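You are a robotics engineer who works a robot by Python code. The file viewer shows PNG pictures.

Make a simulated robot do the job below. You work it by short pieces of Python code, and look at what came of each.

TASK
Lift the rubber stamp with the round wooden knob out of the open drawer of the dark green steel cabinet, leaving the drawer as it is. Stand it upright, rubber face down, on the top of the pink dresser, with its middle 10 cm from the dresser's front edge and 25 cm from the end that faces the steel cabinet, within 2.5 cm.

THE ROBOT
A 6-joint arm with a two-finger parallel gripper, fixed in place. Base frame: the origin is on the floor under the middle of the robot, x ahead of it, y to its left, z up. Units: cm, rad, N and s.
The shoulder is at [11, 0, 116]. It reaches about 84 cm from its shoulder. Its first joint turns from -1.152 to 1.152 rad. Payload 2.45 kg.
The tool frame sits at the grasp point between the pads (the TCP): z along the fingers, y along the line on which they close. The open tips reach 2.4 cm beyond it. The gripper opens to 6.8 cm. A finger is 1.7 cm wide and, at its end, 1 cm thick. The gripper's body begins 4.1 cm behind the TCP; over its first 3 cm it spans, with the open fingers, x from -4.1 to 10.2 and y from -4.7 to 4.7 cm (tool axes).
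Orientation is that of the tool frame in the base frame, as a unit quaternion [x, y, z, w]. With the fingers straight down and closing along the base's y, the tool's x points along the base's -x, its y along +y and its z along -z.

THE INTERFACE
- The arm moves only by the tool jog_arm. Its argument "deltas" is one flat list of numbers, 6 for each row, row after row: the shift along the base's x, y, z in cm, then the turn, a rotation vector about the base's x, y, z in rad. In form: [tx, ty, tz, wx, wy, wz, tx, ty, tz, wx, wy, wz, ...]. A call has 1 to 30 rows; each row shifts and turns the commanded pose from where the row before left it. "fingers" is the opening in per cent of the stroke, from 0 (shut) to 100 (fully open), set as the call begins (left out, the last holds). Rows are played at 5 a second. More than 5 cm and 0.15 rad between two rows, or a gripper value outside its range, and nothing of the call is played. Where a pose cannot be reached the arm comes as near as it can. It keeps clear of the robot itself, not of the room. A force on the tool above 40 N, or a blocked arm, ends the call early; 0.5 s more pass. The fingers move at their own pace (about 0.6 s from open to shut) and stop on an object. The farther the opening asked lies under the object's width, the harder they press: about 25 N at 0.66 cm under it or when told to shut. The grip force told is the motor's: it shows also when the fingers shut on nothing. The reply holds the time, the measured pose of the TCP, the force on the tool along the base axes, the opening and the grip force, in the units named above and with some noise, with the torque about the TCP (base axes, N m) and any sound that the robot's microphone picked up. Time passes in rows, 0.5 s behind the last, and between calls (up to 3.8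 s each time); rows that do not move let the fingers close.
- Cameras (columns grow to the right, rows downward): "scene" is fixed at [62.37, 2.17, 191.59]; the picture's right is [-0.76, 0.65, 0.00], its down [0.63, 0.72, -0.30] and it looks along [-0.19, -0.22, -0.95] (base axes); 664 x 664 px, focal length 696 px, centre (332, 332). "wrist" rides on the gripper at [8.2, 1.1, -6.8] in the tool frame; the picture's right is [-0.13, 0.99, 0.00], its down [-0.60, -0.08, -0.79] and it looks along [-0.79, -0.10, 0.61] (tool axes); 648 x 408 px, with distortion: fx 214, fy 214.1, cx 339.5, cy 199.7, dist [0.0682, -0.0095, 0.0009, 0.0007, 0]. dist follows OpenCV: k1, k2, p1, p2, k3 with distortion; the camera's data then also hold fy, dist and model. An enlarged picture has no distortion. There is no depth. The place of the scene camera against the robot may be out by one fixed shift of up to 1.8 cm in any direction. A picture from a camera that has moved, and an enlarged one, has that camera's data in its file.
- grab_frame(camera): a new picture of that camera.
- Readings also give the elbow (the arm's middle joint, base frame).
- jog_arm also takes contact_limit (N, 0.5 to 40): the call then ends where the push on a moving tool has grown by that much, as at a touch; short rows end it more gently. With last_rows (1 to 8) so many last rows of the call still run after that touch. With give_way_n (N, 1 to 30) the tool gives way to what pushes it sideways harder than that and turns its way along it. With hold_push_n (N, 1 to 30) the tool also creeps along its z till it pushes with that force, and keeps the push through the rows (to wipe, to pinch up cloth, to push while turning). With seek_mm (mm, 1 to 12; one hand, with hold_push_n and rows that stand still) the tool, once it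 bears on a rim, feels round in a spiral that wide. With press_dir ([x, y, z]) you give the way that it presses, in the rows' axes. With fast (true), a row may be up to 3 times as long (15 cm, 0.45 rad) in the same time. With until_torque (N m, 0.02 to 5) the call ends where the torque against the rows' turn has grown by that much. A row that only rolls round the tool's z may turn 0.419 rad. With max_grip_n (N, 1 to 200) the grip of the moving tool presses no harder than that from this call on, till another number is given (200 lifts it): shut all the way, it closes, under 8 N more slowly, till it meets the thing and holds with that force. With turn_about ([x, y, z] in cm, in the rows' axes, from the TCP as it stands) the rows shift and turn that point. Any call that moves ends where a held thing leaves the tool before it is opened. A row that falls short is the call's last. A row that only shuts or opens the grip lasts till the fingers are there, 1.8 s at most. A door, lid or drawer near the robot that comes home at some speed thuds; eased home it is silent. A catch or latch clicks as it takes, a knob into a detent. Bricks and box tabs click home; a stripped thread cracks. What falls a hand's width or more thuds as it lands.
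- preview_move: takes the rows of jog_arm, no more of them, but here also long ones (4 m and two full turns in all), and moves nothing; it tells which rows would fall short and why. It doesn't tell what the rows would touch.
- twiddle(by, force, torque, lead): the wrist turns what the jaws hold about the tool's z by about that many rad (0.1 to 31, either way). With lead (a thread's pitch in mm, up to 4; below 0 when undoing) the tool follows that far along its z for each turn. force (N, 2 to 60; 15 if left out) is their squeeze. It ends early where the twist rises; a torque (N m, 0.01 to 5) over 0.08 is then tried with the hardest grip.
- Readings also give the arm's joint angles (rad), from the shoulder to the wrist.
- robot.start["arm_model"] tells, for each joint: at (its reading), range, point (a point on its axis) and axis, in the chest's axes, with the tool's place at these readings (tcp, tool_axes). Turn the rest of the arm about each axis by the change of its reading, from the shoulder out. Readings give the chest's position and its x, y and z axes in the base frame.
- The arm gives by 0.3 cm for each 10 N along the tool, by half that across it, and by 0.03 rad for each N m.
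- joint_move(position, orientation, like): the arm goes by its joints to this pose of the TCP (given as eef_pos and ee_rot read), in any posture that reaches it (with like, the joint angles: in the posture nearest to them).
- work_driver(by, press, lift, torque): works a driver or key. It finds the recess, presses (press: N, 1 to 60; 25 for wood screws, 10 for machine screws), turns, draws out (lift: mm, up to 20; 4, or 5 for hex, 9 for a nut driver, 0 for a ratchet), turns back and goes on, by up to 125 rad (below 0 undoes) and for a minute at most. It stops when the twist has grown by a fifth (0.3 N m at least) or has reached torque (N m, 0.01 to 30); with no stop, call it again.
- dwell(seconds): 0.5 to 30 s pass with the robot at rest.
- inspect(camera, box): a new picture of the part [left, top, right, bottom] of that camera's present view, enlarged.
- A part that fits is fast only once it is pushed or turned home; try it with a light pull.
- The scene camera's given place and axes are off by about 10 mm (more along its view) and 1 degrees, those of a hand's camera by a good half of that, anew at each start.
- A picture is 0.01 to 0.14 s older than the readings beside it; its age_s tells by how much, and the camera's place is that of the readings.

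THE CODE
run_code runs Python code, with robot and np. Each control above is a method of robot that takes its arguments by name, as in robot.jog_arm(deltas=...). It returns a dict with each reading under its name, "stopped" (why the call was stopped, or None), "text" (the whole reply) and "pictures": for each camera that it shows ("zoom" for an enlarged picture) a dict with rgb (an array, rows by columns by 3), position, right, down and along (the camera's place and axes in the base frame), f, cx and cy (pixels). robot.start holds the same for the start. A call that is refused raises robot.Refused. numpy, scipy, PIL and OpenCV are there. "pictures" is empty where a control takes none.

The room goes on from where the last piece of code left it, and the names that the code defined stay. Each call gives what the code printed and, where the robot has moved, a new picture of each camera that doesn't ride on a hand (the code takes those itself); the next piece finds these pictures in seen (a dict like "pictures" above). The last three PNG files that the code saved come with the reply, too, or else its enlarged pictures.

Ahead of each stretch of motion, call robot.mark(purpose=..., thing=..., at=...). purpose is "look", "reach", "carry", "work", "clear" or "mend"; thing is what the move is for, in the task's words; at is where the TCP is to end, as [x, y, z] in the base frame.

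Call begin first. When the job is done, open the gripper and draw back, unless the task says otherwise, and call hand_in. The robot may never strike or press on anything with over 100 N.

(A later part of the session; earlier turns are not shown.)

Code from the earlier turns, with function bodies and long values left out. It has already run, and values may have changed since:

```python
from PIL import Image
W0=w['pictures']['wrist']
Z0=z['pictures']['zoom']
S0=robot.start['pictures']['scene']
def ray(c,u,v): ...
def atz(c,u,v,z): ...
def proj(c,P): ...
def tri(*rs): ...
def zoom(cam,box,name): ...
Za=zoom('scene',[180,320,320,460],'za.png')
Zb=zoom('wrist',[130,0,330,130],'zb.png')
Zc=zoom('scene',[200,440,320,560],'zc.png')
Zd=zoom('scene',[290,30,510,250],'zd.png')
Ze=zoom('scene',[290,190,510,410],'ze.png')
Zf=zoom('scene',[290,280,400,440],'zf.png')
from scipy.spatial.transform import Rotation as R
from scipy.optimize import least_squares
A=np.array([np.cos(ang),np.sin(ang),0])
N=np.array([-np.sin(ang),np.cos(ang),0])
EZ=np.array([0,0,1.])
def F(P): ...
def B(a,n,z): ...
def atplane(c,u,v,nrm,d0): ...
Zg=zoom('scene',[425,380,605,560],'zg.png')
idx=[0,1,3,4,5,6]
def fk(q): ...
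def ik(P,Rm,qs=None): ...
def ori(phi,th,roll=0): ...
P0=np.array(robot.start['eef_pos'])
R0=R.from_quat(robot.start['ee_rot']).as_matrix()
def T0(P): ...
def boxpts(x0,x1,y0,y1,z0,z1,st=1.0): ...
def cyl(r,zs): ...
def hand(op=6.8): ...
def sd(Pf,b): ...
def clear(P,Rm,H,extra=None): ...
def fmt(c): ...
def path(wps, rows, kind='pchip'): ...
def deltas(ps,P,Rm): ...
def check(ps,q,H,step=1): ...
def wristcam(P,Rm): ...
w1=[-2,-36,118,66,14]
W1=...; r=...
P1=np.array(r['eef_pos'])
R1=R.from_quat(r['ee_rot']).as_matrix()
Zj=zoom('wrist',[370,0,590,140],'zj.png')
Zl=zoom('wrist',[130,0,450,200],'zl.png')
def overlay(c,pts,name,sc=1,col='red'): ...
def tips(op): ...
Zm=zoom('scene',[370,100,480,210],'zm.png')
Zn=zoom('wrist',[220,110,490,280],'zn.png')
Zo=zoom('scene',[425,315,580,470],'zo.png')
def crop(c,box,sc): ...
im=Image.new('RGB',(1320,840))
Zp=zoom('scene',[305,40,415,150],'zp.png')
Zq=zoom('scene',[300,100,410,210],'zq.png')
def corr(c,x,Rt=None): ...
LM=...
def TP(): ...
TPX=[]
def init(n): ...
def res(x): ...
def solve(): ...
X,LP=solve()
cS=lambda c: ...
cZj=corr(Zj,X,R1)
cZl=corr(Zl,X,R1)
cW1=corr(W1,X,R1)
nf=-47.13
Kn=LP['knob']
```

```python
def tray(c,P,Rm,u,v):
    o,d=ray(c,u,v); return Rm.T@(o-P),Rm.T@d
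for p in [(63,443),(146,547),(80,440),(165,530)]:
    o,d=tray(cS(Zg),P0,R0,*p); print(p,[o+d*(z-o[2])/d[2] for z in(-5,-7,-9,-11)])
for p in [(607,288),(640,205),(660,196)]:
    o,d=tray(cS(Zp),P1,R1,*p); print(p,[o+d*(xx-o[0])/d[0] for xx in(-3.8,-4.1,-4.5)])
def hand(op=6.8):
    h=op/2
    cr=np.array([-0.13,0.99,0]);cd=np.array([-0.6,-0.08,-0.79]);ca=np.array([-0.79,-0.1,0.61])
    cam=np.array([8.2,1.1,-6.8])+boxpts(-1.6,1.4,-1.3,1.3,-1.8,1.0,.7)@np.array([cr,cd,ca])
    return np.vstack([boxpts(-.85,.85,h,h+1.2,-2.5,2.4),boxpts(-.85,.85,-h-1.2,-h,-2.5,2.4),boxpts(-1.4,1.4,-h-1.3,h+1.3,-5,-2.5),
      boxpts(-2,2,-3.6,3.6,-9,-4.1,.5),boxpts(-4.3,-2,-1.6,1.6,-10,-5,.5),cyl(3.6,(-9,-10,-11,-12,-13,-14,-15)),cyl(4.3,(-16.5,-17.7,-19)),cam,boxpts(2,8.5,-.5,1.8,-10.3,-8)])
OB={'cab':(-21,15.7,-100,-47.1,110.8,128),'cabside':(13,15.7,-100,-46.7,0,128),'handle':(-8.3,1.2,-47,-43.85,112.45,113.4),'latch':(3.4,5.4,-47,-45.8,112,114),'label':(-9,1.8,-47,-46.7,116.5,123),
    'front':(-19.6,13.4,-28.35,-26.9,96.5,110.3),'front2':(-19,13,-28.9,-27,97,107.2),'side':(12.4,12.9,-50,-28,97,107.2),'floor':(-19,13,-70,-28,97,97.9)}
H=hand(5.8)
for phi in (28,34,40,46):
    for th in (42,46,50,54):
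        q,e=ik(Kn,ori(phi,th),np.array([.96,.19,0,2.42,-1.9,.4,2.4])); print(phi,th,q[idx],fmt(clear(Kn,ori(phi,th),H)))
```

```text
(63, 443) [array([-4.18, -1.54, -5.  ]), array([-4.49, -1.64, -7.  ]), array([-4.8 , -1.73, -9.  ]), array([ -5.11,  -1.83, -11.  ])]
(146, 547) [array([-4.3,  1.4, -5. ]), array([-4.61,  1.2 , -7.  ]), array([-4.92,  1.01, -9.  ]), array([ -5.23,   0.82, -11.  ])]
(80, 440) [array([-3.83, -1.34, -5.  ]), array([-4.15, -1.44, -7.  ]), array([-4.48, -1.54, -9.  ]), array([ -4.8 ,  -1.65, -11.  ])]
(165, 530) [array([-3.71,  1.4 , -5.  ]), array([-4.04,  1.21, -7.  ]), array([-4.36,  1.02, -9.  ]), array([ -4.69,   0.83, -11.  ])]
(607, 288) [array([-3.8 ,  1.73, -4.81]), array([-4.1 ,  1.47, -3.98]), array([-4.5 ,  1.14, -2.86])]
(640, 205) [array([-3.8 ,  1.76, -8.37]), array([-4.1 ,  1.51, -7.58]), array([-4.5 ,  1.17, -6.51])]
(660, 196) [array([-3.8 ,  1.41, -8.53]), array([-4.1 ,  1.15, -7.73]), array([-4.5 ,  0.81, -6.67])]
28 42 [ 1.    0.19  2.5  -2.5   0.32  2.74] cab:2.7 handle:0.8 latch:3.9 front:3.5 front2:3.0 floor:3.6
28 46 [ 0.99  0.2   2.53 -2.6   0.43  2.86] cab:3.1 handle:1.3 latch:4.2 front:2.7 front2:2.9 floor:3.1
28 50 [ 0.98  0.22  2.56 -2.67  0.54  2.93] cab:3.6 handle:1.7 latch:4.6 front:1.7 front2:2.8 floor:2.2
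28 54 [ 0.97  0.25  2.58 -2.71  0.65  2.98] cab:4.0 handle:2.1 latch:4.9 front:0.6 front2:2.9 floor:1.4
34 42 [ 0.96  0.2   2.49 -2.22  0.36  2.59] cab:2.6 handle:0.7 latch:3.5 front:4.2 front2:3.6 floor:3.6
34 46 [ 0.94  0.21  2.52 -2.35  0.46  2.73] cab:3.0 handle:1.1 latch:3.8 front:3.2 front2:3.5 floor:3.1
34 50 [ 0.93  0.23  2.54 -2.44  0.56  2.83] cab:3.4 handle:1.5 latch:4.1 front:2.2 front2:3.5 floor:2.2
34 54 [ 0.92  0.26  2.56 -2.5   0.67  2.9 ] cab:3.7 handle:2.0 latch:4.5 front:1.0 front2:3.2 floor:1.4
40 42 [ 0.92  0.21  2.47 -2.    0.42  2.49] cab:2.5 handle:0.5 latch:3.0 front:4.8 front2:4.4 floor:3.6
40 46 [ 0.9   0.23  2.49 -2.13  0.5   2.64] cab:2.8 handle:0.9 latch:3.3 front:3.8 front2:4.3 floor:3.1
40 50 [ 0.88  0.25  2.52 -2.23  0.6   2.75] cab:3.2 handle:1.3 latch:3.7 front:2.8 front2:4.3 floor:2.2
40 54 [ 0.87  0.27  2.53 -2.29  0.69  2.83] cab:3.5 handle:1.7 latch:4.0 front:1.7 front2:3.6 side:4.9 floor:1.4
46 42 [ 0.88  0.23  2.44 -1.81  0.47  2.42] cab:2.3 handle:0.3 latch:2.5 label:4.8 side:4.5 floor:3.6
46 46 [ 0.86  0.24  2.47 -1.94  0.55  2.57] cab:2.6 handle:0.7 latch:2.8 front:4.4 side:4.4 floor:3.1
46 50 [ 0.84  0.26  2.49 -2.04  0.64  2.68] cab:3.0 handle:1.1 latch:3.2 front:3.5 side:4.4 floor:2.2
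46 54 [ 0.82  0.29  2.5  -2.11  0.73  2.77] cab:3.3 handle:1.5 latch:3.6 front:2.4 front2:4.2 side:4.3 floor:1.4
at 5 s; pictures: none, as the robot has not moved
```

```python
def hand(op=6.8):
    h=op/2
    cr=np.array([-0.13,0.99,0]);cd=np.array([-0.6,-0.08,-0.79]);ca=np.array([-0.79,-0.1,0.61])
    cam=np.array([8.2,1.1,-6.8])+boxpts(-1.6,1.4,-1.3,1.3,-1.8,1.0,.7)@np.array([cr,cd,ca])
    return np.vstack([boxpts(-.85,.85,h,h+1.2,-2.5,2.4),boxpts(-.85,.85,-h-1.2,-h,-2.5,2.4),boxpts(-1.4,1.4,-h-1.3,h+1.3,-5,-2.5),
      boxpts(-2,2,-3.6,3.6,-9,-4.1,.5),boxpts(-4.2,-2,-1.6,1.6,-8,-4,.5),cyl(3.6,(-9,-10,-11,-12,-13,-14,-15)),cyl(4.3,(-16.5,-17.7,-19)),cam,boxpts(2,8.5,-.5,1.8,-10.3,-8)])
H=hand(5.8)
for phi,th in ((40,46),(40,48),(44,48)):
  for back in (0,.6,1.2,4):
    Rm=ori(phi,th); P=Kn-back*Rm[:,2]
    q,e=ik(P,Rm,np.array([.96,.19,0,2.42,-1.9,.4,2.4])); print(phi,th,back,F(P),q[idx],fmt(clear(P,Rm,H)))
Rp=ori(52,43); pre=np.r_[F(Kn-4.5*Rp[:,2]-0.6*EZ),52,43]; print(pre)
ps2=path([w1,[-2.5,-37.2,112,66,29],[-2,-39,108.3,60,38.5],pre],14)
qq=np.array(r['joint angles'])
check(ps2,qq,H)
D=deltas(ps2,P1,R1); print(np.linalg.norm(D[:,:3],axis=1).max(),np.linalg.norm(D[:,3:],axis=1).max())
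print(robot.preview_move(deltas=D.ravel().tolist())['text'])
```

```text
40 46 0 [ -2.87 -43.76 103.84] [ 0.9   0.23  2.49 -2.13  0.5   2.64] cab:2.6 handle:1.0 latch:3.3 front:3.8 front2:4.3 floor:3.1
40 46 0.6 [ -2.59 -43.43 104.25] [ 0.89  0.2   2.51 -2.1   0.5   2.61] cab:2.7 handle:1.0 latch:3.3 front:3.8 front2:4.0 floor:3.5
40 46 1.2 [ -2.31 -43.1  104.67] [ 0.88  0.18  2.52 -2.07  0.5   2.59] cab:3.0 handle:1.0 latch:3.3 front:3.9 front2:3.7 side:4.8 floor:3.9
40 46 4 [ -1.02 -41.56 106.62] [ 0.83  0.07  2.57 -1.9   0.49  2.44] cab:3.8 handle:1.2 latch:3.4 front:2.7 front2:2.2 side:3.5
40 48 0 [ -2.87 -43.76 103.84] [ 0.89  0.24  2.51 -2.19  0.55  2.7 ] cab:2.7 handle:1.2 latch:3.5 front:3.3 front2:4.3 floor:2.6
40 48 0.6 [ -2.58 -43.42 104.24] [ 0.88  0.21  2.52 -2.16  0.54  2.68] cab:2.9 handle:1.2 latch:3.5 front:3.3 front2:4.0 floor:3.1
40 48 1.2 [ -2.29 -43.08 104.64] [ 0.87  0.19  2.53 -2.13  0.54  2.65] cab:3.1 handle:1.2 latch:3.5 front:3.3 front2:3.6 side:4.7 floor:3.5
40 48 4 [ -0.96 -41.49 106.51] [ 0.82  0.08  2.58 -1.97  0.53  2.53] cab:3.9 handle:1.5 latch:3.6 front:2.6 front2:2.0 side:3.4
44 48 0 [ -2.87 -43.76 103.84] [ 0.86  0.25  2.49 -2.05  0.58  2.65] cab:2.6 handle:1.1 latch:3.2 front:3.7 front2:4.9 side:4.7 floor:2.6
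44 48 0.6 [ -2.56 -43.44 104.24] [ 0.85  0.22  2.5  -2.03  0.58  2.63] cab:2.8 handle:1.1 latch:3.2 front:3.7 front2:4.6 side:4.4 floor:3.1
44 48 1.2 [ -2.25 -43.12 104.64] [ 0.84  0.2   2.51 -2.    0.57  2.61] cab:3.0 handle:1.0 latch:3.2 front:3.8 front2:4.3 side:4.1 floor:3.5
44 48 4 [ -0.8  -41.62 106.51] [ 0.79  0.1   2.56 -1.85  0.58  2.49] cab:3.6 handle:1.2 latch:3.2 front:3.3 front2:2.8 side:2.6
[ -0.45 -41.87 106.53  52.    43.  ]
[ -2.05 -36.02 117.75  66.    14.62] [ 1.02 -0.24  2.27 -0.25  0.97  1.06]  handle:4.2
[ -2.16 -36.08 117.04  66.    16.38] [ 1.01 -0.24  2.29 -0.29  0.94  1.1 ]  handle:3.8
[ -2.3  -36.23 115.99  66.    18.99] [ 0.99 -0.23  2.33 -0.35  0.88  1.17]  handle:3.3
[ -2.41 -36.47 114.75  66.    22.06] [ 0.96 -0.21  2.36 -0.44  0.82  1.27]  handle:2.9 front:4.8
[ -2.48 -36.77 113.52  66.    25.17] [ 0.94 -0.18  2.39 -0.55  0.77  1.39]  handle:2.7 front:4.8
[ -2.5  -37.11 112.31  66.    28.21] [ 0.91 -0.15  2.42 -0.66  0.73  1.52]  handle:2.6 front:4.6
[ -2.47 -37.49 111.11  65.53  31.26] [ 0.88 -0.11  2.44 -0.79  0.69  1.66]  handle:2.5 front:3.9
[ -2.34 -37.99 109.91  63.77  34.36] [ 0.85 -0.07  2.47 -0.94  0.65  1.81]  handle:2.2 front:3.8 front2:4.1 side:3.6
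[ -2.14 -38.59 108.83  61.4   37.14] [ 0.83 -0.03  2.49 -1.1   0.63  1.95]  cab:4.8 handle:1.9 latch:4.8 front:3.9 front2:3.6 side:2.6
[ -1.88 -39.3  107.99  59.09  39.28] [ 0.81  0.01  2.49 -1.23  0.61  2.06]  cab:4.5 handle:1.8 latch:4.1 front:3.8 front2:3.7 side:2.3
[ -1.44 -40.18 107.32  56.59  41.  ] [ 0.79  0.05  2.49 -1.34  0.6   2.16]  cab:3.8 handle:1.5 latch:3.3 front:4.2 front2:4.0 side:2.1
[ -0.95 -41.03 106.85  54.25  42.18] [ 0.77  0.09  2.49 -1.42  0.6   2.22]  cab:3.2 handle:1.3 latch:2.7 front:4.6 front2:4.3 side:1.8
[ -0.58 -41.65 106.6   52.59  42.81] [ 0.76  0.11  2.48 -1.47  0.59  2.26]  cab:2.9 handle:0.7 latch:2.4 front:4.9 front2:4.5 side:1.6
[ -0.45 -41.87 106.53  52.    43.  ] [ 0.76  0.11  2.48 -1.49  0.59  2.27]  cab:2.8 handle:0.5 latch:2.3 label:5.0 front:5.0 front2:4.6 side:1.5
1.3106186978022543 0.06374848838944637
every row is in reach
at 5 s; pictures: scene
```

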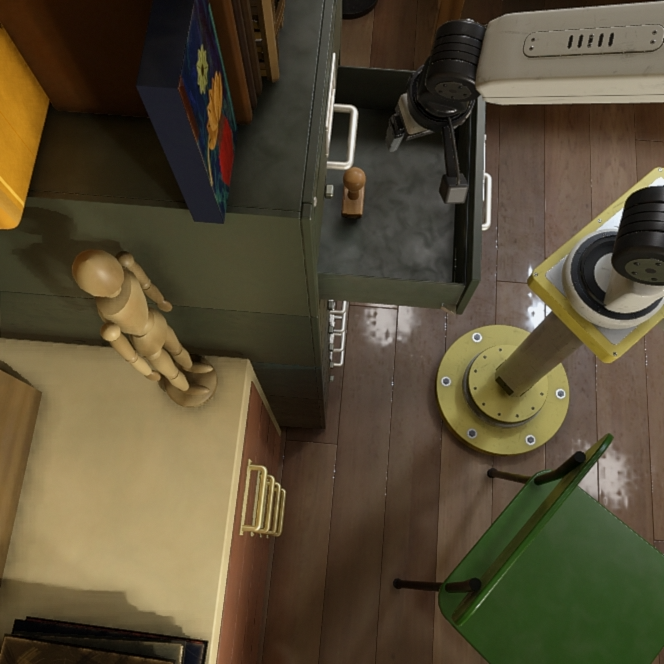

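```python
_clear=clear
def clear(P,Rm,H):
    c=_clear(P,Rm,H); c['knob']=float(np.linalg.norm(P+H@Rm.T-Kn,axis=1).min()-1.58); return c
pre=[-1.2,-40.4,106.8,48,42.5]
ps2=path([w1,[-2.5,-37.2,112,63,29],[-2,-38.8,108.5,56,38],pre],14)
q2=check(ps2,qq,H)
D=deltas(ps2,P1,R1); print(np.linalg.norm(D[:,:3],axis=1).max(),np.linalg.norm(D[:,3:],axis=1).max())
print(robot.preview_move(deltas=D.ravel().tolist())['text'])
Rg=ori(40,48); g=np.r_[F(Kn-0.5*Rg[:,2]),40,48]
check(path([pre,g],8),q2,H)
```

```text
[ -2.04 -36.02 117.76  65.99  14.58] [ 1.02 -0.24  2.27 -0.25  0.97  1.06]  handle:4.2
[ -2.16 -36.09 117.09  65.92  16.24] [ 1.01 -0.24  2.29 -0.28  0.94  1.1 ]  handle:3.8
[ -2.29 -36.23 116.1   65.66  18.69] [ 0.99 -0.23  2.32 -0.35  0.89  1.16]  handle:3.3
[ -2.4  -36.45 114.95  65.14  21.58] [ 0.97 -0.21  2.36 -0.43  0.82  1.23]  handle:3.0 front:4.9
[ -2.47 -36.71 113.79  64.42  24.49] [ 0.95 -0.19  2.39 -0.52  0.77  1.33]  handle:2.7 front:4.9
[ -2.5  -37.01 112.66  63.56  27.33] [ 0.92 -0.17  2.42 -0.62  0.71  1.43]  handle:2.6 front:4.6
[ -2.49 -37.34 111.56  62.55  30.11] [ 0.9  -0.14  2.45 -0.74  0.67  1.55]  handle:2.6 front:3.5 knob:4.5
[ -2.39 -37.75 110.47  60.85  32.9 ] [ 0.88 -0.11  2.47 -0.88  0.63  1.68]  handle:2.5 front:3.1 front2:4.1 side:4.4 knob:3.5
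[ -2.21 -38.24 109.44  58.6   35.57] [ 0.86 -0.07  2.5  -1.03  0.59  1.82]  cab:5.0 handle:2.2 front:3.1 front2:3.1 side:3.3 knob:2.6
[ -2.01 -38.78 108.53  56.09  37.93] [ 0.84 -0.04  2.51 -1.19  0.57  1.95]  cab:4.9 handle:2.1 latch:4.7 front:3.0 front2:2.7 side:2.7 knob:1.9
[ -1.76 -39.35 107.78  53.33  39.89] [ 0.83 -0.    2.53 -1.33  0.55  2.07]  cab:4.7 handle:2.2 latch:4.2 front:2.8 front2:2.7 side:2.7 knob:1.3
[ -1.48 -39.89 107.23  50.63  41.35] [ 0.82  0.02  2.54 -1.46  0.53  2.17]  cab:4.4 handle:2.2 latch:3.9 front:2.8 front2:2.7 side:2.7 knob:1.1
[ -1.27 -40.27 106.91  48.7   42.22] [ 0.81  0.04  2.54 -1.54  0.52  2.23]  cab:4.2 handle:2.1 latch:3.7 front:2.8 front2:2.7 side:2.7 knob:1.0
[ -1.2 -40.4 106.8  48.   42.5] [ 0.81  0.05  2.54 -1.57  0.52  2.25]  cab:4.2 handle:2.0 latch:3.7 front:2.8 front2:2.7 side:2.7 knob:1.1
1.194002617510398 0.06086823154627762
every row is in reach
[ -1.27 -40.56 106.67  47.59  42.78] [ 0.82  0.05  2.54 -1.6   0.52  2.27]  cab:4.1 handle:1.9 latch:3.6 front:2.9 front2:2.7 side:2.8 knob:1.0
[ -1.46 -40.96 106.32  46.54  43.51] [ 0.82  0.08  2.54 -1.68  0.51  2.33]  cab:4.0 handle:1.6 latch:3.6 front:3.1 front2:2.7 side:3.1 knob:0.8
[ -1.69 -41.45 105.9   45.27  44.38] [ 0.83  0.1   2.54 -1.78  0.51  2.4 ]  cab:3.8 handle:1.3 latch:3.5 front:3.4 front2:2.9 side:3.4 knob:0.7
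[ -1.91 -41.94 105.49  44.    45.25] [ 0.85  0.13  2.53 -1.87  0.52  2.47]  cab:3.8 handle:1.3 latch:3.5 front:3.7 front2:3.1 side:3.8 floor:4.9 knob:0.8
[ -2.14 -42.43 105.07  42.73  46.12] [ 0.86  0.16  2.53 -1.97  0.52  2.54]  cab:3.6 handle:1.2 latch:3.5 front:4.0 front2:3.4 side:4.2 floor:4.3 knob:1.0
[ -2.37 -42.92 104.65  41.46  46.99] [ 0.87  0.18  2.52 -2.06  0.53  2.61]  cab:3.2 handle:1.2 latch:3.5 front:3.7 front2:3.7 side:4.6 floor:3.7 knob:1.2
[ -2.56 -43.32 104.31  40.41  47.72] [ 0.88  0.21  2.52 -2.13  0.54  2.66]  cab:2.9 handle:1.2 latch:3.5 front:3.4 front2:3.9 side:4.9 floor:3.2 knob:1.4
[ -2.63 -43.48 104.17  40.    48.  ] [ 0.88  0.22  2.52 -2.16  0.55  2.68]  cab:2.8 handle:1.2 latch:3.5 front:3.3 front2:4.0 floor:3.0 knob:1.4
at 5 s; pictures: scene
```

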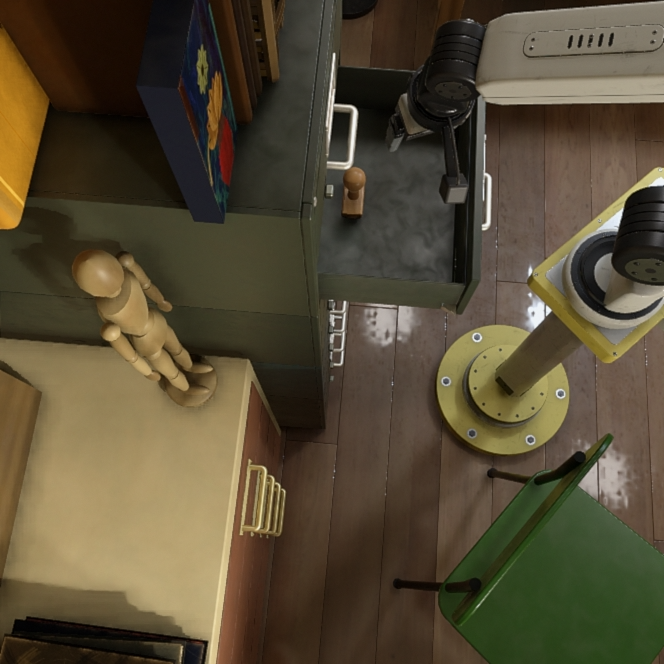

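```python
pre=[-0.8,-40.5,107.0,48,42.5]
ps2=path([w1,[-1.9,-37.2,112.2,63,29],[-1.4,-38.9,108.8,56,38],pre],14)
q2=check(ps2,qq,H,2)
D=deltas(ps2,P1,R1)
pv=robot.preview_move(deltas=D.ravel().tolist())['text']; print(pv)
if 'every row is in reach' in pv:
    robot.mark(purpose='reach',thing='rubber stamp with the round wooden knob',at=B(*g[:3]).round(1).tolist())
    r=robot.jog_arm(deltas=D.ravel().tolist()); print(r['text'])
    w=robot.grab_frame(camera='wrist'); W2=w['pictures']['wrist']
    P2=np.array(r['eef_pos']); R2=R.from_quat(r['ee_rot']).as_matrix(); print(F(P2))
    overlay(corr(W2,X,R2),[Kn,P2,LP['hroot']],'w2.png',2)
    Zs=zoom('scene',[305,100,455,250],'zs.png')
```

```text
[ -2.   -36.02 117.77  65.99  14.59] [ 1.02 -0.24  2.27 -0.25  0.97  1.06]  handle:4.2
[ -1.99 -36.22 116.14  65.65  18.77] [ 0.98 -0.23  2.32 -0.35  0.89  1.17]  handle:3.3
[ -1.95 -36.72 113.88  64.38  24.62] [ 0.93 -0.2   2.39 -0.52  0.78  1.35]  handle:2.7 front:4.9
[ -1.87 -37.36 111.72  62.47  30.27] [ 0.88 -0.15  2.45 -0.74  0.69  1.57]  handle:2.5 front:3.6 knob:4.9
[ -1.59 -38.34 109.69  58.49  35.68] [ 0.83 -0.08  2.49 -1.02  0.61  1.82]  cab:4.8 handle:2.1 latch:4.8 front:3.2 front2:3.3 side:2.9 knob:3.1
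[ -1.2  -39.48 108.04  53.26  39.94] [ 0.8  -0.01  2.52 -1.31  0.56  2.06]  cab:4.5 handle:2.1 latch:3.8 front:2.9 front2:2.9 side:2.1 knob:1.8
[ -0.85 -40.37 107.12  48.69  42.22] [ 0.8   0.04  2.54 -1.51  0.53  2.21]  cab:4.1 handle:2.0 latch:3.5 front:2.9 front2:2.8 side:2.2 knob:1.5
[ -0.8 -40.5 107.   48.   42.5] [ 0.8   0.04  2.54 -1.54  0.53  2.23]  cab:4.0 handle:1.9 latch:3.4 front:2.9 front2:2.8 side:2.3 knob:1.5
every row is in reach
t: 8.1
eef_pos: [27.59, -29.61, 107.63]
ee_rot: [0.678, 0.635, -0.278, 0.245]
wrist_force: [-4.6, 1.4, 23.2]
torque: [-0.19, 0.9, -0.12]
gripper_width: 5.91
finger_force: 2.6
joint angles: [0.777, 0.028, 0.0, 2.531, -1.497, 0.565, 2.185]
elbow: [13.81, -2.71, 147.58]
joints allow a turn about the tool's z of: [0.698, -5.236]
chest position: [10.94, 0.03, 116.03]
chest axes: [[1.0, 0.0, 0.0002], [0.0, 1.0, -0.0002], [-0.0002, 0.0002, 1.0]]
[ -0.72 -40.47 107.63]
at 8 s; pictures: scene, w2.png, zs.png
```

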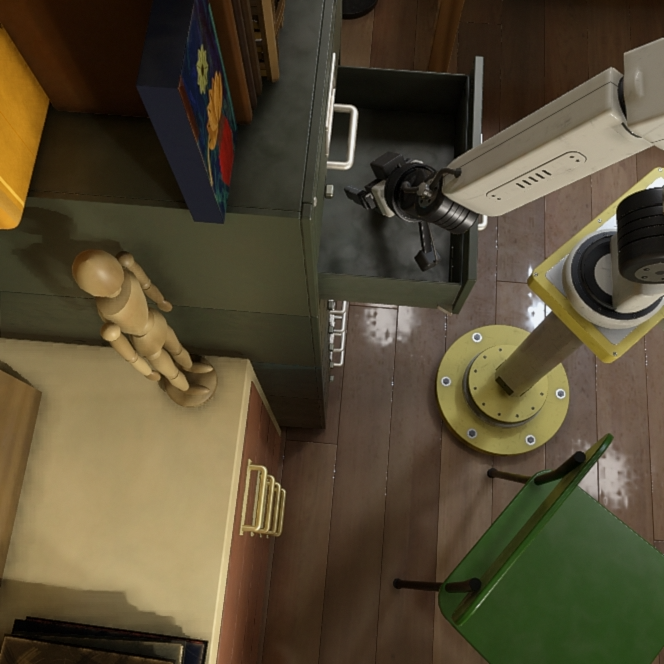

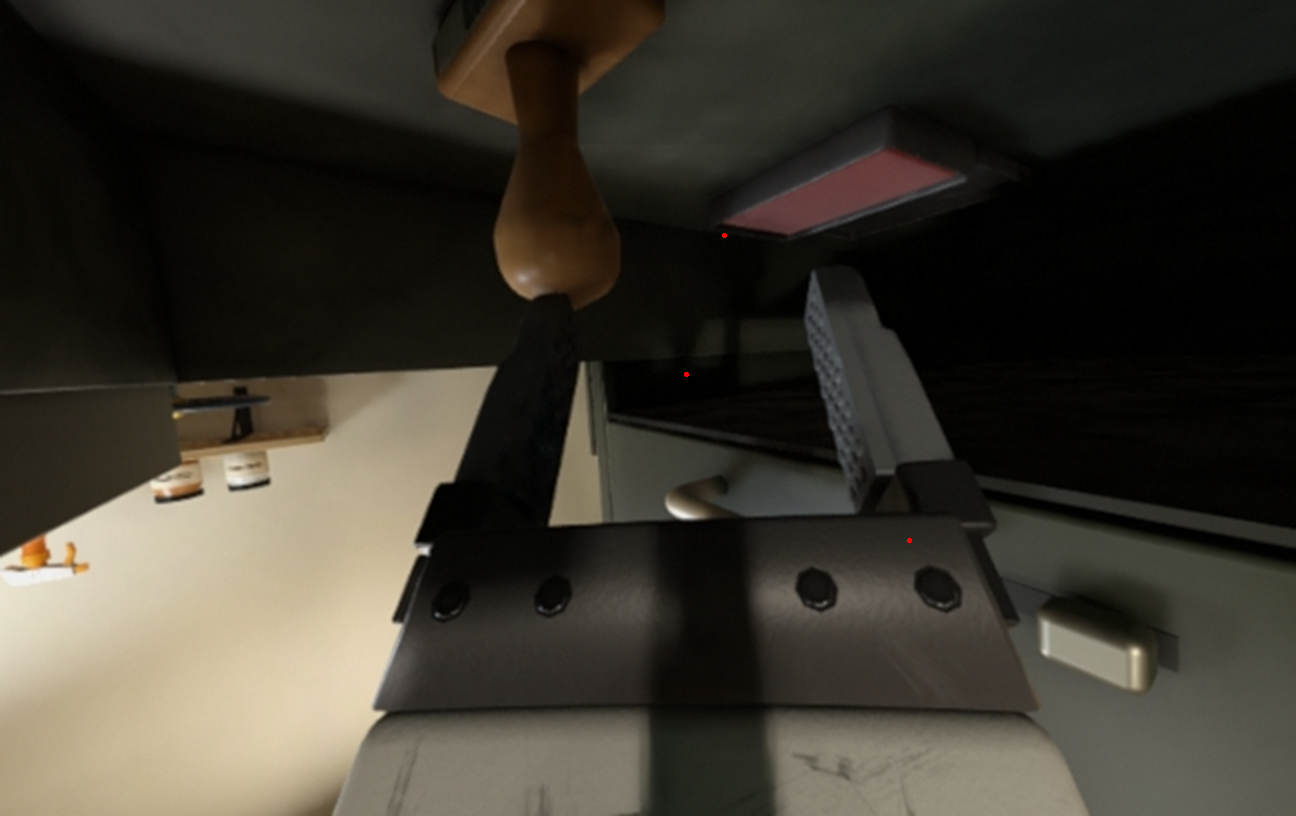

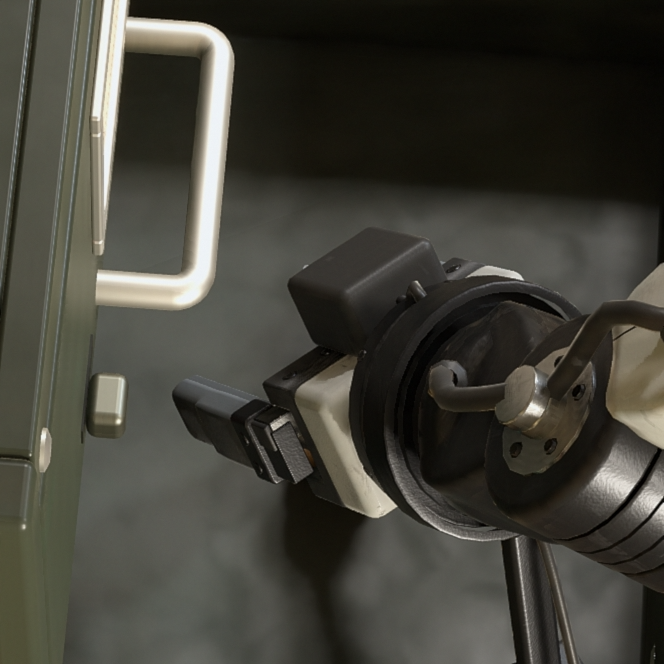

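```python
cW2=corr(W2,X,R2)
print('knob by height',F(atz(cW2,279,121,103.84)))
o,d1=ray(cW2,247,119); o,d2=ray(cW2,310.5,124); dm=(d1+d2)/np.linalg.norm(d1+d2); half=np.arccos(d1@d2)/2
K2=o+dm*1.58/np.sin(half); print('knob by size',F(K2),'tool',R2.T@(K2-P2))
print('base top',[F(atz(cW2,*p,99.5)) for p in [(220,45),(331,12)]],'neck',F(atz(cW2,272,30,99.5)))
print('pad now',[F(atz(cW2,*p,98.7)) for p in [(444,73),(480,87),(359,111),(394,118)]])
print('pad before',[F(atz(cW1,*p,98.7)) for p in [(491,41),(536,56),(425,117),(460,125)]])
Zt=zoom('scene',[290,30,510,250],'zt.png')
Zu=zoom('wrist',[180,0,400,200],'zu.png')
Kold=Kn.copy(); Kn=K2
for dz,dn in ((1,0),(1.5,.3),(2,.5)):
    print(dz,fmt(clear(P2+dz*EZ+dn*N,R2,H)))
```

```text
knob by height [ -5.35 -39.7  103.84]
knob by size [ -4.51 -39.42 104.1 ] tool [ 0.93 -3.24  4.08]
base top [array([ -7.68, -37.68,  99.5 ]), array([ -2.37, -41.58,  99.5 ])] neck [ -4.96 -39.66  99.5 ]
pad now [array([ -4.04, -54.76,  98.7 ]), array([ -4.01, -61.74,  98.7 ]), array([-15.23, -54.76,  98.7 ]), array([-15.67, -62.26,  98.7 ])]
pad before [array([ -3.31, -52.47,  98.7 ]), array([ -3.28, -58.53,  98.7 ]), array([-13.48, -52.68,  98.7 ]), array([-13.53, -58.91,  98.7 ])]
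1 cab:3.6 handle:2.0 latch:2.8 front:2.9 front2:3.0 side:2.2 knob:1.0
1.5 cab:3.6 handle:1.9 latch:3.0 front:2.7 front2:2.7 side:2.2 knob:1.5
2 cab:3.5 handle:1.9 latch:3.2 front:2.6 front2:2.6 side:2.3 knob:2.0
at 8 s; pictures: zt.png, zu.png
```

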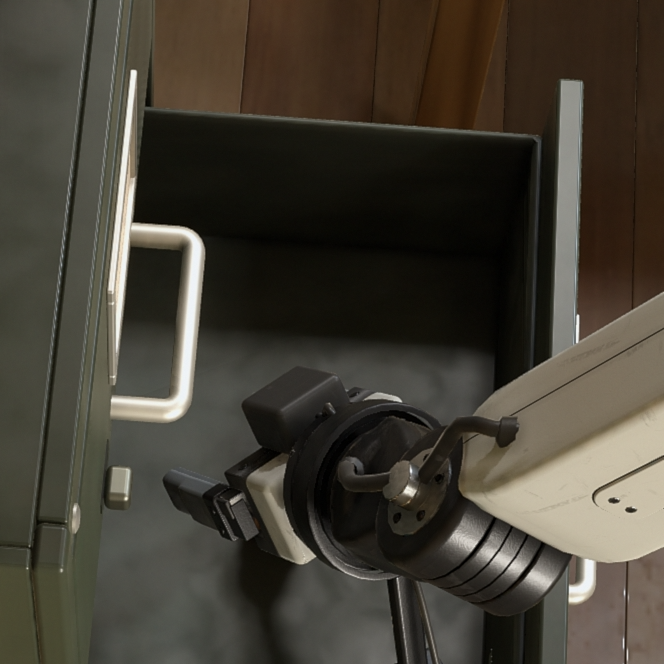

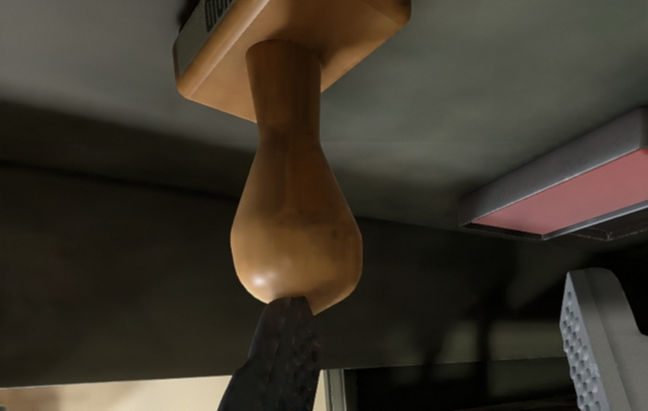

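```python
Kn=B(-4.7,-39.5,104.0)
OB['front']=(-19.6,13.4,-28.85,-27.4,96.5,110.3); OB['front2']=(-19,13,-29.4,-27.5,97,107.2)
qq=np.array(r['joint angles'])
for phi in (55,62,68,75):
    for th in (30,35,40,45):
        Rm=ori(phi,th); P=Kn-0.3*Rm[:,2]; q,e=ik(P,Rm,qq); P4=Kn-5*Rm[:,2]; q4,e=ik(P4,Rm,qq)
        print(phi,th,q[idx],fmt(clear(P,Rm,H)),'|',q4[3].round(2),fmt(clear(P4,Rm,H)))
def pose5(P,Rm):
    z=Rm[:,2]; th=np.degrees(np.arccos(-z[2])); x=Rm[:,0]; return np.r_[F(P),np.degrees(np.arctan2(x@A,x@N)),th]
cur=pose5(P2,R2); print(cur)
```

```text
55 30 [ 1.    0.12  2.46 -1.15  0.39  1.82] handle:2.7 front:3.0 front2:2.6 floor:3.9 knob:1.4 | 2.49 handle:2.7 front:1.8 front2:2.2 side:3.9 knob:2.3
55 35 [ 0.96  0.12  2.5  -1.43  0.43  2.11] handle:3.2 front:2.8 front2:2.3 floor:3.9 knob:1.4 | 2.53 handle:3.1 front:1.5 front2:1.1 side:3.1 knob:2.3
55 40 [ 0.93  0.14  2.53 -1.64  0.5   2.35] handle:3.6 front:2.6 front2:2.0 floor:3.9 knob:1.4 | 2.57 handle:3.6 front:0.9 front2:0.8 side:2.8 knob:2.3
55 45 [ 0.89  0.16  2.55 -1.8   0.59  2.54] handle:3.9 front:2.5 front2:1.9 floor:3.7 knob:1.4 | 2.61 handle:4.0 front:0.6 front2:0.5 side:2.6 knob:2.3
62 30 [ 0.97  0.14  2.44 -1.09  0.46  1.89] cab:4.8 handle:2.3 front:4.3 front2:3.9 side:4.8 floor:3.9 knob:1.4 | 2.45 handle:2.1 front:3.4 front2:3.3 side:3.4 knob:2.3
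62 35 [ 0.93  0.15  2.47 -1.31  0.51  2.13] handle:2.7 front:4.1 front2:3.6 side:4.8 floor:3.9 knob:1.4 | 2.49 handle:2.5 front:3.1 front2:2.7 side:2.5 knob:2.3
62 40 [ 0.89  0.16  2.49 -1.48  0.57  2.33] handle:3.0 front:3.9 front2:3.4 side:4.5 floor:3.9 knob:1.4 | 2.52 handle:2.9 front:2.5 front2:2.4 side:2.1 knob:2.3
62 45 [ 0.86  0.19  2.51 -1.62  0.65  2.5 ] handle:3.4 front:3.4 front2:3.3 side:4.3 floor:3.7 knob:1.4 | 2.55 handle:3.4 front:2.3 front2:2.1 side:1.8 knob:2.3
68 30 [ 0.95  0.16  2.41 -1.03  0.53  1.94] cab:4.5 handle:1.9 front:5.0 front2:4.8 side:4.5 floor:3.9 knob:1.4 | 2.42 cab:4.7 handle:1.7 latch:4.7 front:4.7 front2:4.6 side:3.1 knob:2.3
68 35 [ 0.91  0.17  2.44 -1.22  0.57  2.15] cab:4.7 handle:2.2 front:4.7 front2:4.6 side:4.4 floor:3.9 knob:1.4 | 2.45 cab:4.9 handle:2.0 latch:4.7 front:4.3 front2:4.1 side:2.1 knob:2.3
68 40 [ 0.87  0.19  2.46 -1.37  0.63  2.33] cab:4.9 handle:2.6 front:4.5 front2:4.5 side:4.1 floor:3.9 knob:1.4 | 2.48 handle:2.3 latch:4.7 front:4.0 front2:3.9 side:1.7 knob:2.3
68 45 [ 0.83  0.22  2.47 -1.49  0.71  2.48] handle:2.9 front:4.2 front2:4.2 side:3.9 floor:3.7 knob:1.4 | 2.5 handle:2.8 latch:4.7 front:3.6 front2:3.6 side:1.4 knob:2.3
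75 30 [ 0.93  0.18  2.38 -0.97  0.59  2.  ] cab:4.2 handle:1.5 latch:4.6 side:4.4 floor:3.9 knob:1.4 | 2.38 cab:4.2 handle:1.2 latch:4.0 label:4.9 side:2.9 knob:2.3
75 35 [ 0.89  0.2   2.4  -1.12  0.64  2.18] cab:4.4 handle:1.8 latch:4.6 front2:5.0 side:4.1 floor:3.9 knob:1.4 | 2.4 cab:4.4 handle:1.4 latch:4.0 front:4.9 side:1.8 knob:2.3
75 40 [ 0.85  0.22  2.41 -1.25  0.7   2.34] cab:4.5 handle:2.0 latch:4.6 front2:4.9 side:3.8 floor:3.9 knob:1.4 | 2.42 cab:4.5 handle:1.6 latch:4.0 front:4.7 front2:4.8 side:1.4 knob:2.3
75 45 [ 0.81  0.25  2.43 -1.35  0.77  2.47] cab:4.7 handle:2.3 latch:4.6 front2:4.8 side:3.6 floor:3.7 knob:1.4 | 2.44 cab:4.7 handle:2.0 latch:4.0 front:4.5 front2:4.6 side:1.1 knob:2.3
[ -0.72 -40.47 107.63  47.09  43.49]
at 8 s; pictures: none, as the robot has not moved
```

```python
Rg=ori(62,36); pre=np.r_[F(Kn-5.8*Rg[:,2]),62,36]
ps3=path([cur,[-0.75,-40.35,108.9,47.5,43],[-1.2,-39.1,109.2,55,39],pre],10)
check(ps3,qq,H)
D=deltas(ps3,P2,R2)
pv=robot.preview_move(deltas=D.ravel().tolist())['text']; print(pv)
if 'every row is in reach' in pv:
    robot.mark(purpose='mend',thing='rubber stamp with the round wooden knob',at=B(*pre[:3]).round(1).tolist())
    r=robot.jog_arm(deltas=D.ravel().tolist()); print(r['text'])
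    W3=robot.grab_frame(camera='wrist')['pictures']['wrist']
    P3=np.array(r['eef_pos']); R3=R.from_quat(r['ee_rot']).as_matrix(); print(pose5(P3,R3))
    overlay(corr(W3,X,R3),[Kn,P3],'w3.png',2)
    Zs=zoom('scene',[305,100,455,250],'zs.png')
    Zv=zoom('wrist',[230,20,450,200],'zv.png')
```

```text
[ -0.72 -40.46 107.92  47.1   43.46] [ 0.79  0.01  2.54 -1.53  0.53  2.2 ]  cab:4.0 handle:2.0 latch:3.1 front:2.2 front2:2.2 side:2.3 knob:0.4
[ -0.73 -40.41 108.63  47.29  43.24] [ 0.79 -0.02  2.54 -1.47  0.54  2.13]  cab:3.6 handle:1.9 latch:2.9 front:2.2 front2:2.3 side:2.3 knob:1.1
[ -0.78 -40.27 108.98  47.91  42.69] [ 0.79 -0.03  2.53 -1.42  0.54  2.08]  cab:3.5 handle:1.8 latch:3.0 front:2.2 front2:2.3 side:2.3 knob:1.4
[ -0.9  -39.92 109.11  49.95  41.53] [ 0.8  -0.04  2.53 -1.34  0.55  2.03]  cab:3.7 handle:1.6 latch:3.3 front:2.4 front2:2.3 side:2.2 knob:1.6
[ -1.06 -39.47 109.18  52.74  40.1 ] [ 0.8  -0.05  2.52 -1.25  0.57  1.98]  cab:4.0 handle:1.6 latch:3.6 front:2.6 front2:2.4 side:2.1 knob:1.9
[ -1.22 -39.05 109.2   55.31  38.85] [ 0.8  -0.05  2.51 -1.18  0.59  1.95]  cab:4.4 handle:1.7 latch:4.0 front:2.7 front2:2.4 side:2.2 knob:2.2
[ -1.37 -38.66 109.12  57.59  37.81] [ 0.81 -0.05  2.51 -1.13  0.61  1.93]  cab:4.7 handle:1.9 latch:4.4 front:2.7 front2:2.5 side:2.2 knob:2.5
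[ -1.53 -38.28 108.94  59.79  36.87] [ 0.81 -0.05  2.5  -1.09  0.62  1.93]  handle:2.2 latch:4.8 front:2.8 front2:2.5 side:2.2 knob:2.7
[ -1.65 -38.   108.77  61.41  36.23] [ 0.82 -0.04  2.5  -1.06  0.63  1.93]  handle:2.5 front:2.8 front2:2.5 side:2.2 knob:2.8
[ -1.69 -37.9  108.69  62.    36.  ] [ 0.82 -0.04  2.5  -1.06  0.63  1.93]  handle:2.6 front:2.8 front2:2.5 side:2.2 knob:2.9
every row is in reach
t: 10.6
eef_pos: [25.23, -28.43, 108.08]
ee_rot: [0.773, 0.557, -0.239, 0.186]
wrist_force: [-0.5, -0.2, 0.3]
torque: [0.02, 0.03, 0.01]
gripper_width: 5.79
finger_force: 0.1
joint angles: [0.831, -0.03, 0.0, 2.506, -1.068, 0.595, 1.951]
elbow: [12.22, -1.47, 147.8]
joints allow a turn about the tool's z of: [1.047, -4.887]
chest position: [10.97, 0.01, 116.03]
chest axes: [[1.0, 0.0, 0.0], [0.0, 1.0, 0.0], [0.0, 0.0, 1.0]]
[ -1.59 -37.98 108.08  62.92  35.27]
at 11 s; pictures: scene, w3.png, zs.png, zv.png
```

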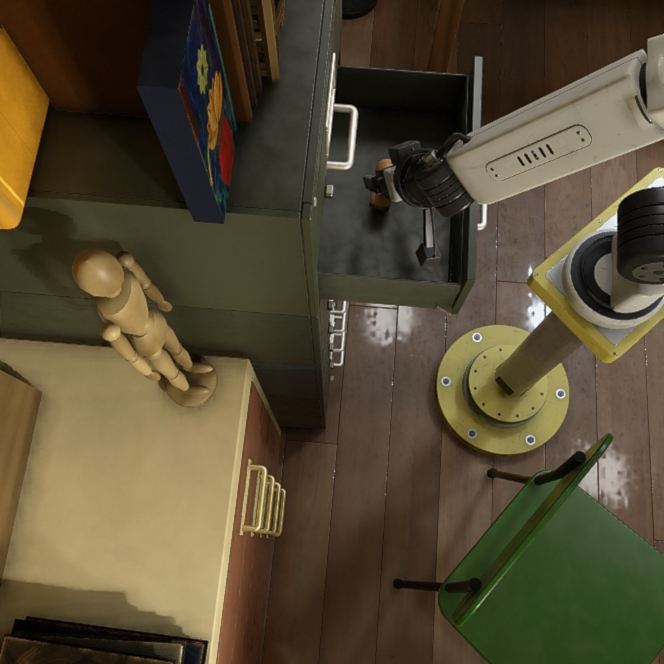

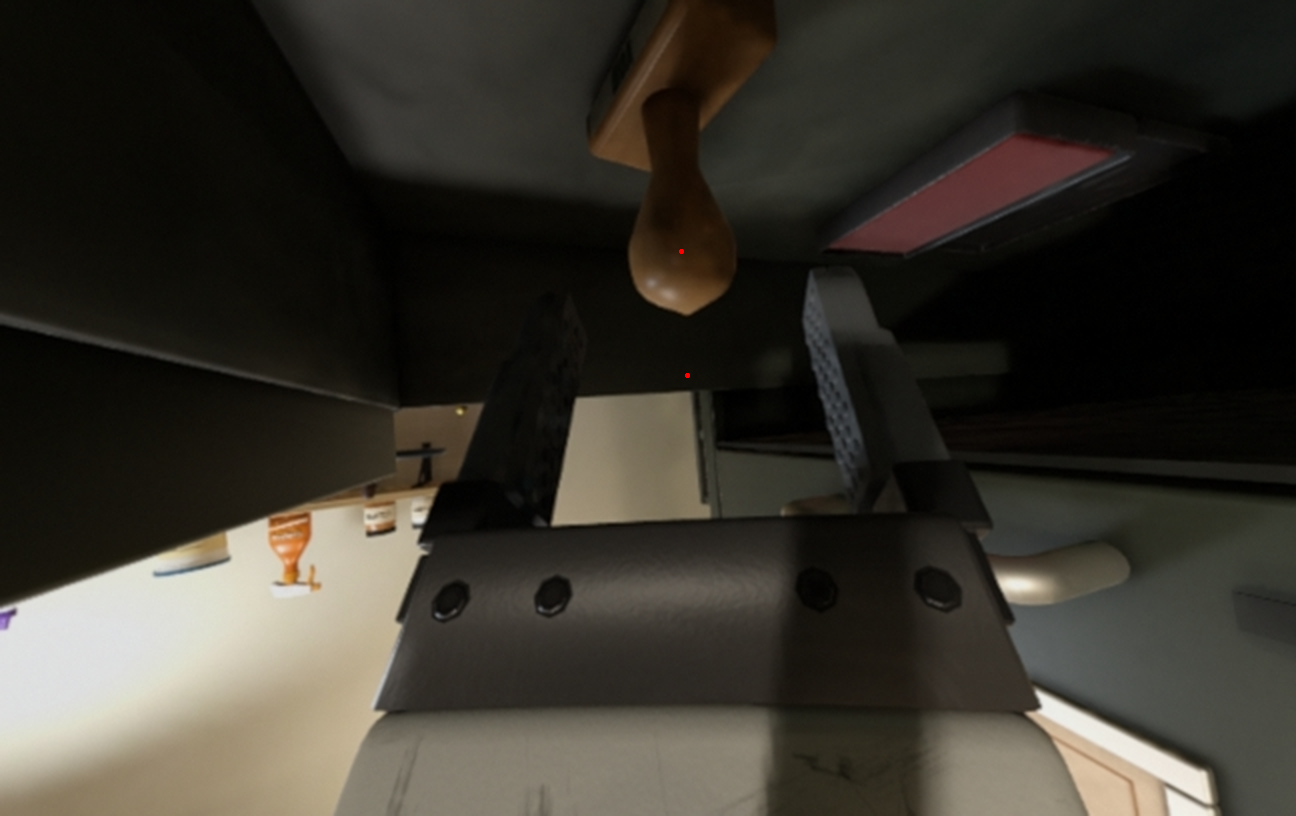

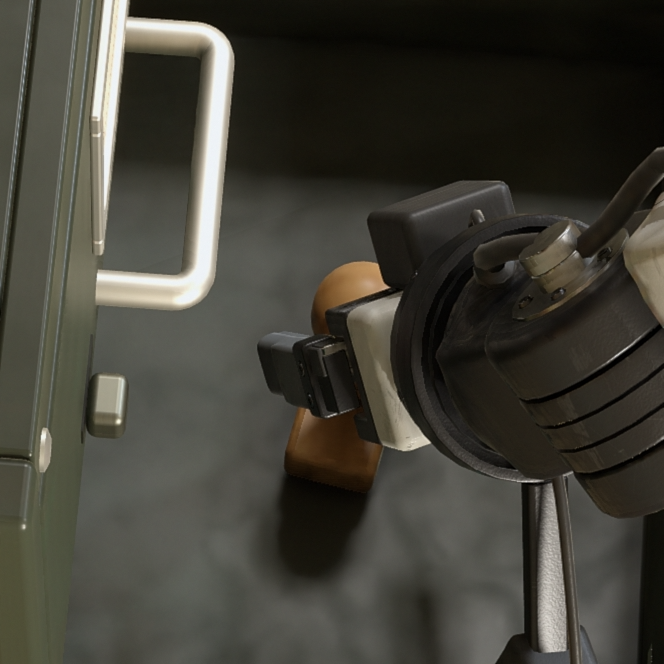

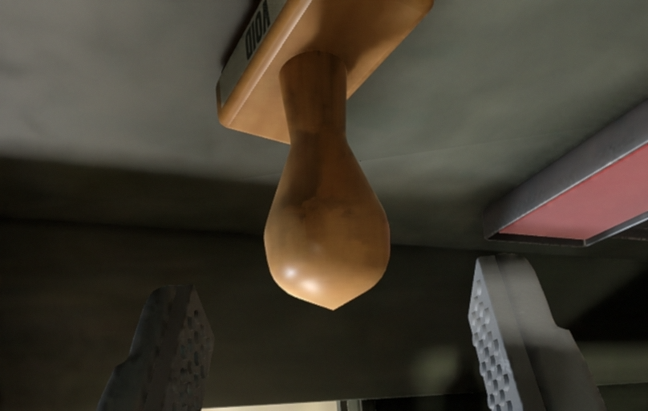

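```python
cZv=corr(Zv,X,R3); cW3=corr(W3,X,R3); cZu=corr(Zu,X,R2)
Pk,e=tri(ray(cS(Zs),361,311),ray(cZv,327,243)); print('scene+wrist',F(Pk),e)
P_,e=tri(ray(cZu,297,243),ray(cZv,327,243)); print('wrist+wrist',F(P_),e)
o,d1=ray(cZv,264,238); o,d2=ray(cZv,390,248); dm=(d1+d2)/np.linalg.norm(d1+d2); half=np.arccos(d1@d2)/2
print('size',F(o+dm*1.58/np.sin(half)))
P_,e=tri(ray(cZu,182,95),ray(cZv,224,126)); print('base far corner',F(P_),e)
P_,e=tri(ray(cS(Zs),286,455),ray(cW3,387,21)); print('base near corner',F(P_),e)
print('top',F(atplane(cZv,333,310,A,F(Pk)[0])))
print('knob in tool',R3.T@(Pk-P3))
print('drawer front',F(atz(cS(Zt),582,81,110.3)),F(atz(cS(Zd),593,82,110.3)))
```

```text
scene+wrist [ -4.41 -39.4  104.31] [0.02, 0.02]
wrist+wrist [ -5.7  -39.9  103.77] [0.06, 0.06]
size [ -4.58 -39.46 104.24]
base far corner [ -7.32 -37.71  99.79] [0.04, 0.04]
base near corner [ -1.68 -41.25  99.81] [0.16, 0.16]
top [ -4.41 -39.38 106.  ]
knob in tool [-0.4  -0.14  4.9 ]
drawer front [-19.6  -27.88 110.3 ] [-19.6  -27.39 110.3 ]
at 11 s; pictures: none, as the robot has not moved
```

```python
Kn=B(-4.5,-39.43,104.2)
cur=pose5(P3,R3); g=np.r_[F(Kn),cur[3],36]
ps4=path([cur,g],7)
check(ps4,np.array(r['joint angles']),H,2)
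D=deltas(ps4,P3,R3)
robot.mark(purpose='reach',thing='rubber stamp with the round wooden knob',at=Kn.round(1).tolist())
r=robot.jog_arm(deltas=D.ravel().tolist(),contact_limit=6); print(r['text'])
W4=robot.grab_frame(camera='wrist')['pictures']['wrist']
P4=np.array(r['eef_pos']); R4=R.from_quat(r['ee_rot']).as_matrix(); print(pose5(P4,R4))
overlay(corr(W4,X,R4),[Kn,P4],'w4.png',2)
Zs=zoom('scene',[305,100,455,250],'zs.png')
```

```text
[ -1.79 -38.07 107.82  62.92  35.32] [ 0.83 -0.01  2.49 -1.07  0.62  1.96]  handle:2.6 front:3.1 front2:2.7 side:2.0 knob:2.1
[ -2.78 -38.57 106.49  62.92  35.57] [ 0.86  0.05  2.49 -1.16  0.58  2.04]  handle:2.6 front:3.4 front2:3.2 side:3.0 knob:1.4
[ -3.84 -39.1  105.09  62.92  35.83] [ 0.9   0.11  2.48 -1.26  0.54  2.12]  handle:2.7 front:3.9 front2:3.6 side:4.0 floor:4.7 knob:1.4
[ -4.5  -39.43 104.2   62.92  36.  ] [ 0.92  0.16  2.47 -1.33  0.53  2.18]  handle:2.7 front:4.2 front2:3.7 side:4.6 floor:3.9 knob:1.3
t: 13.1
eef_pos: [24.22, -31.68, 104.23]
ee_rot: [0.775, 0.554, -0.249, 0.178]
wrist_force: [-0.4, 0.6, -0.6]
torque: [0.0, -0.03, 0.01]
gripper_width: 5.79
finger_force: 0.0
joint angles: [0.922, 0.155, 0.0, 2.461, -1.312, 0.525, 2.155]
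elbow: [15.54, -6.25, 146.89]
joints allow a turn about the tool's z of: [0.698, -5.061]
chest position: [10.97, 0.01, 116.03]
chest axes: [[1.0, 0.0, 0.0], [0.0, 1.0, 0.0], [0.0, 0.0, 1.0]]
[ -4.58 -39.61 104.23  62.87  35.62]
at 13 s; pictures: scene, w4.png, zs.png
```

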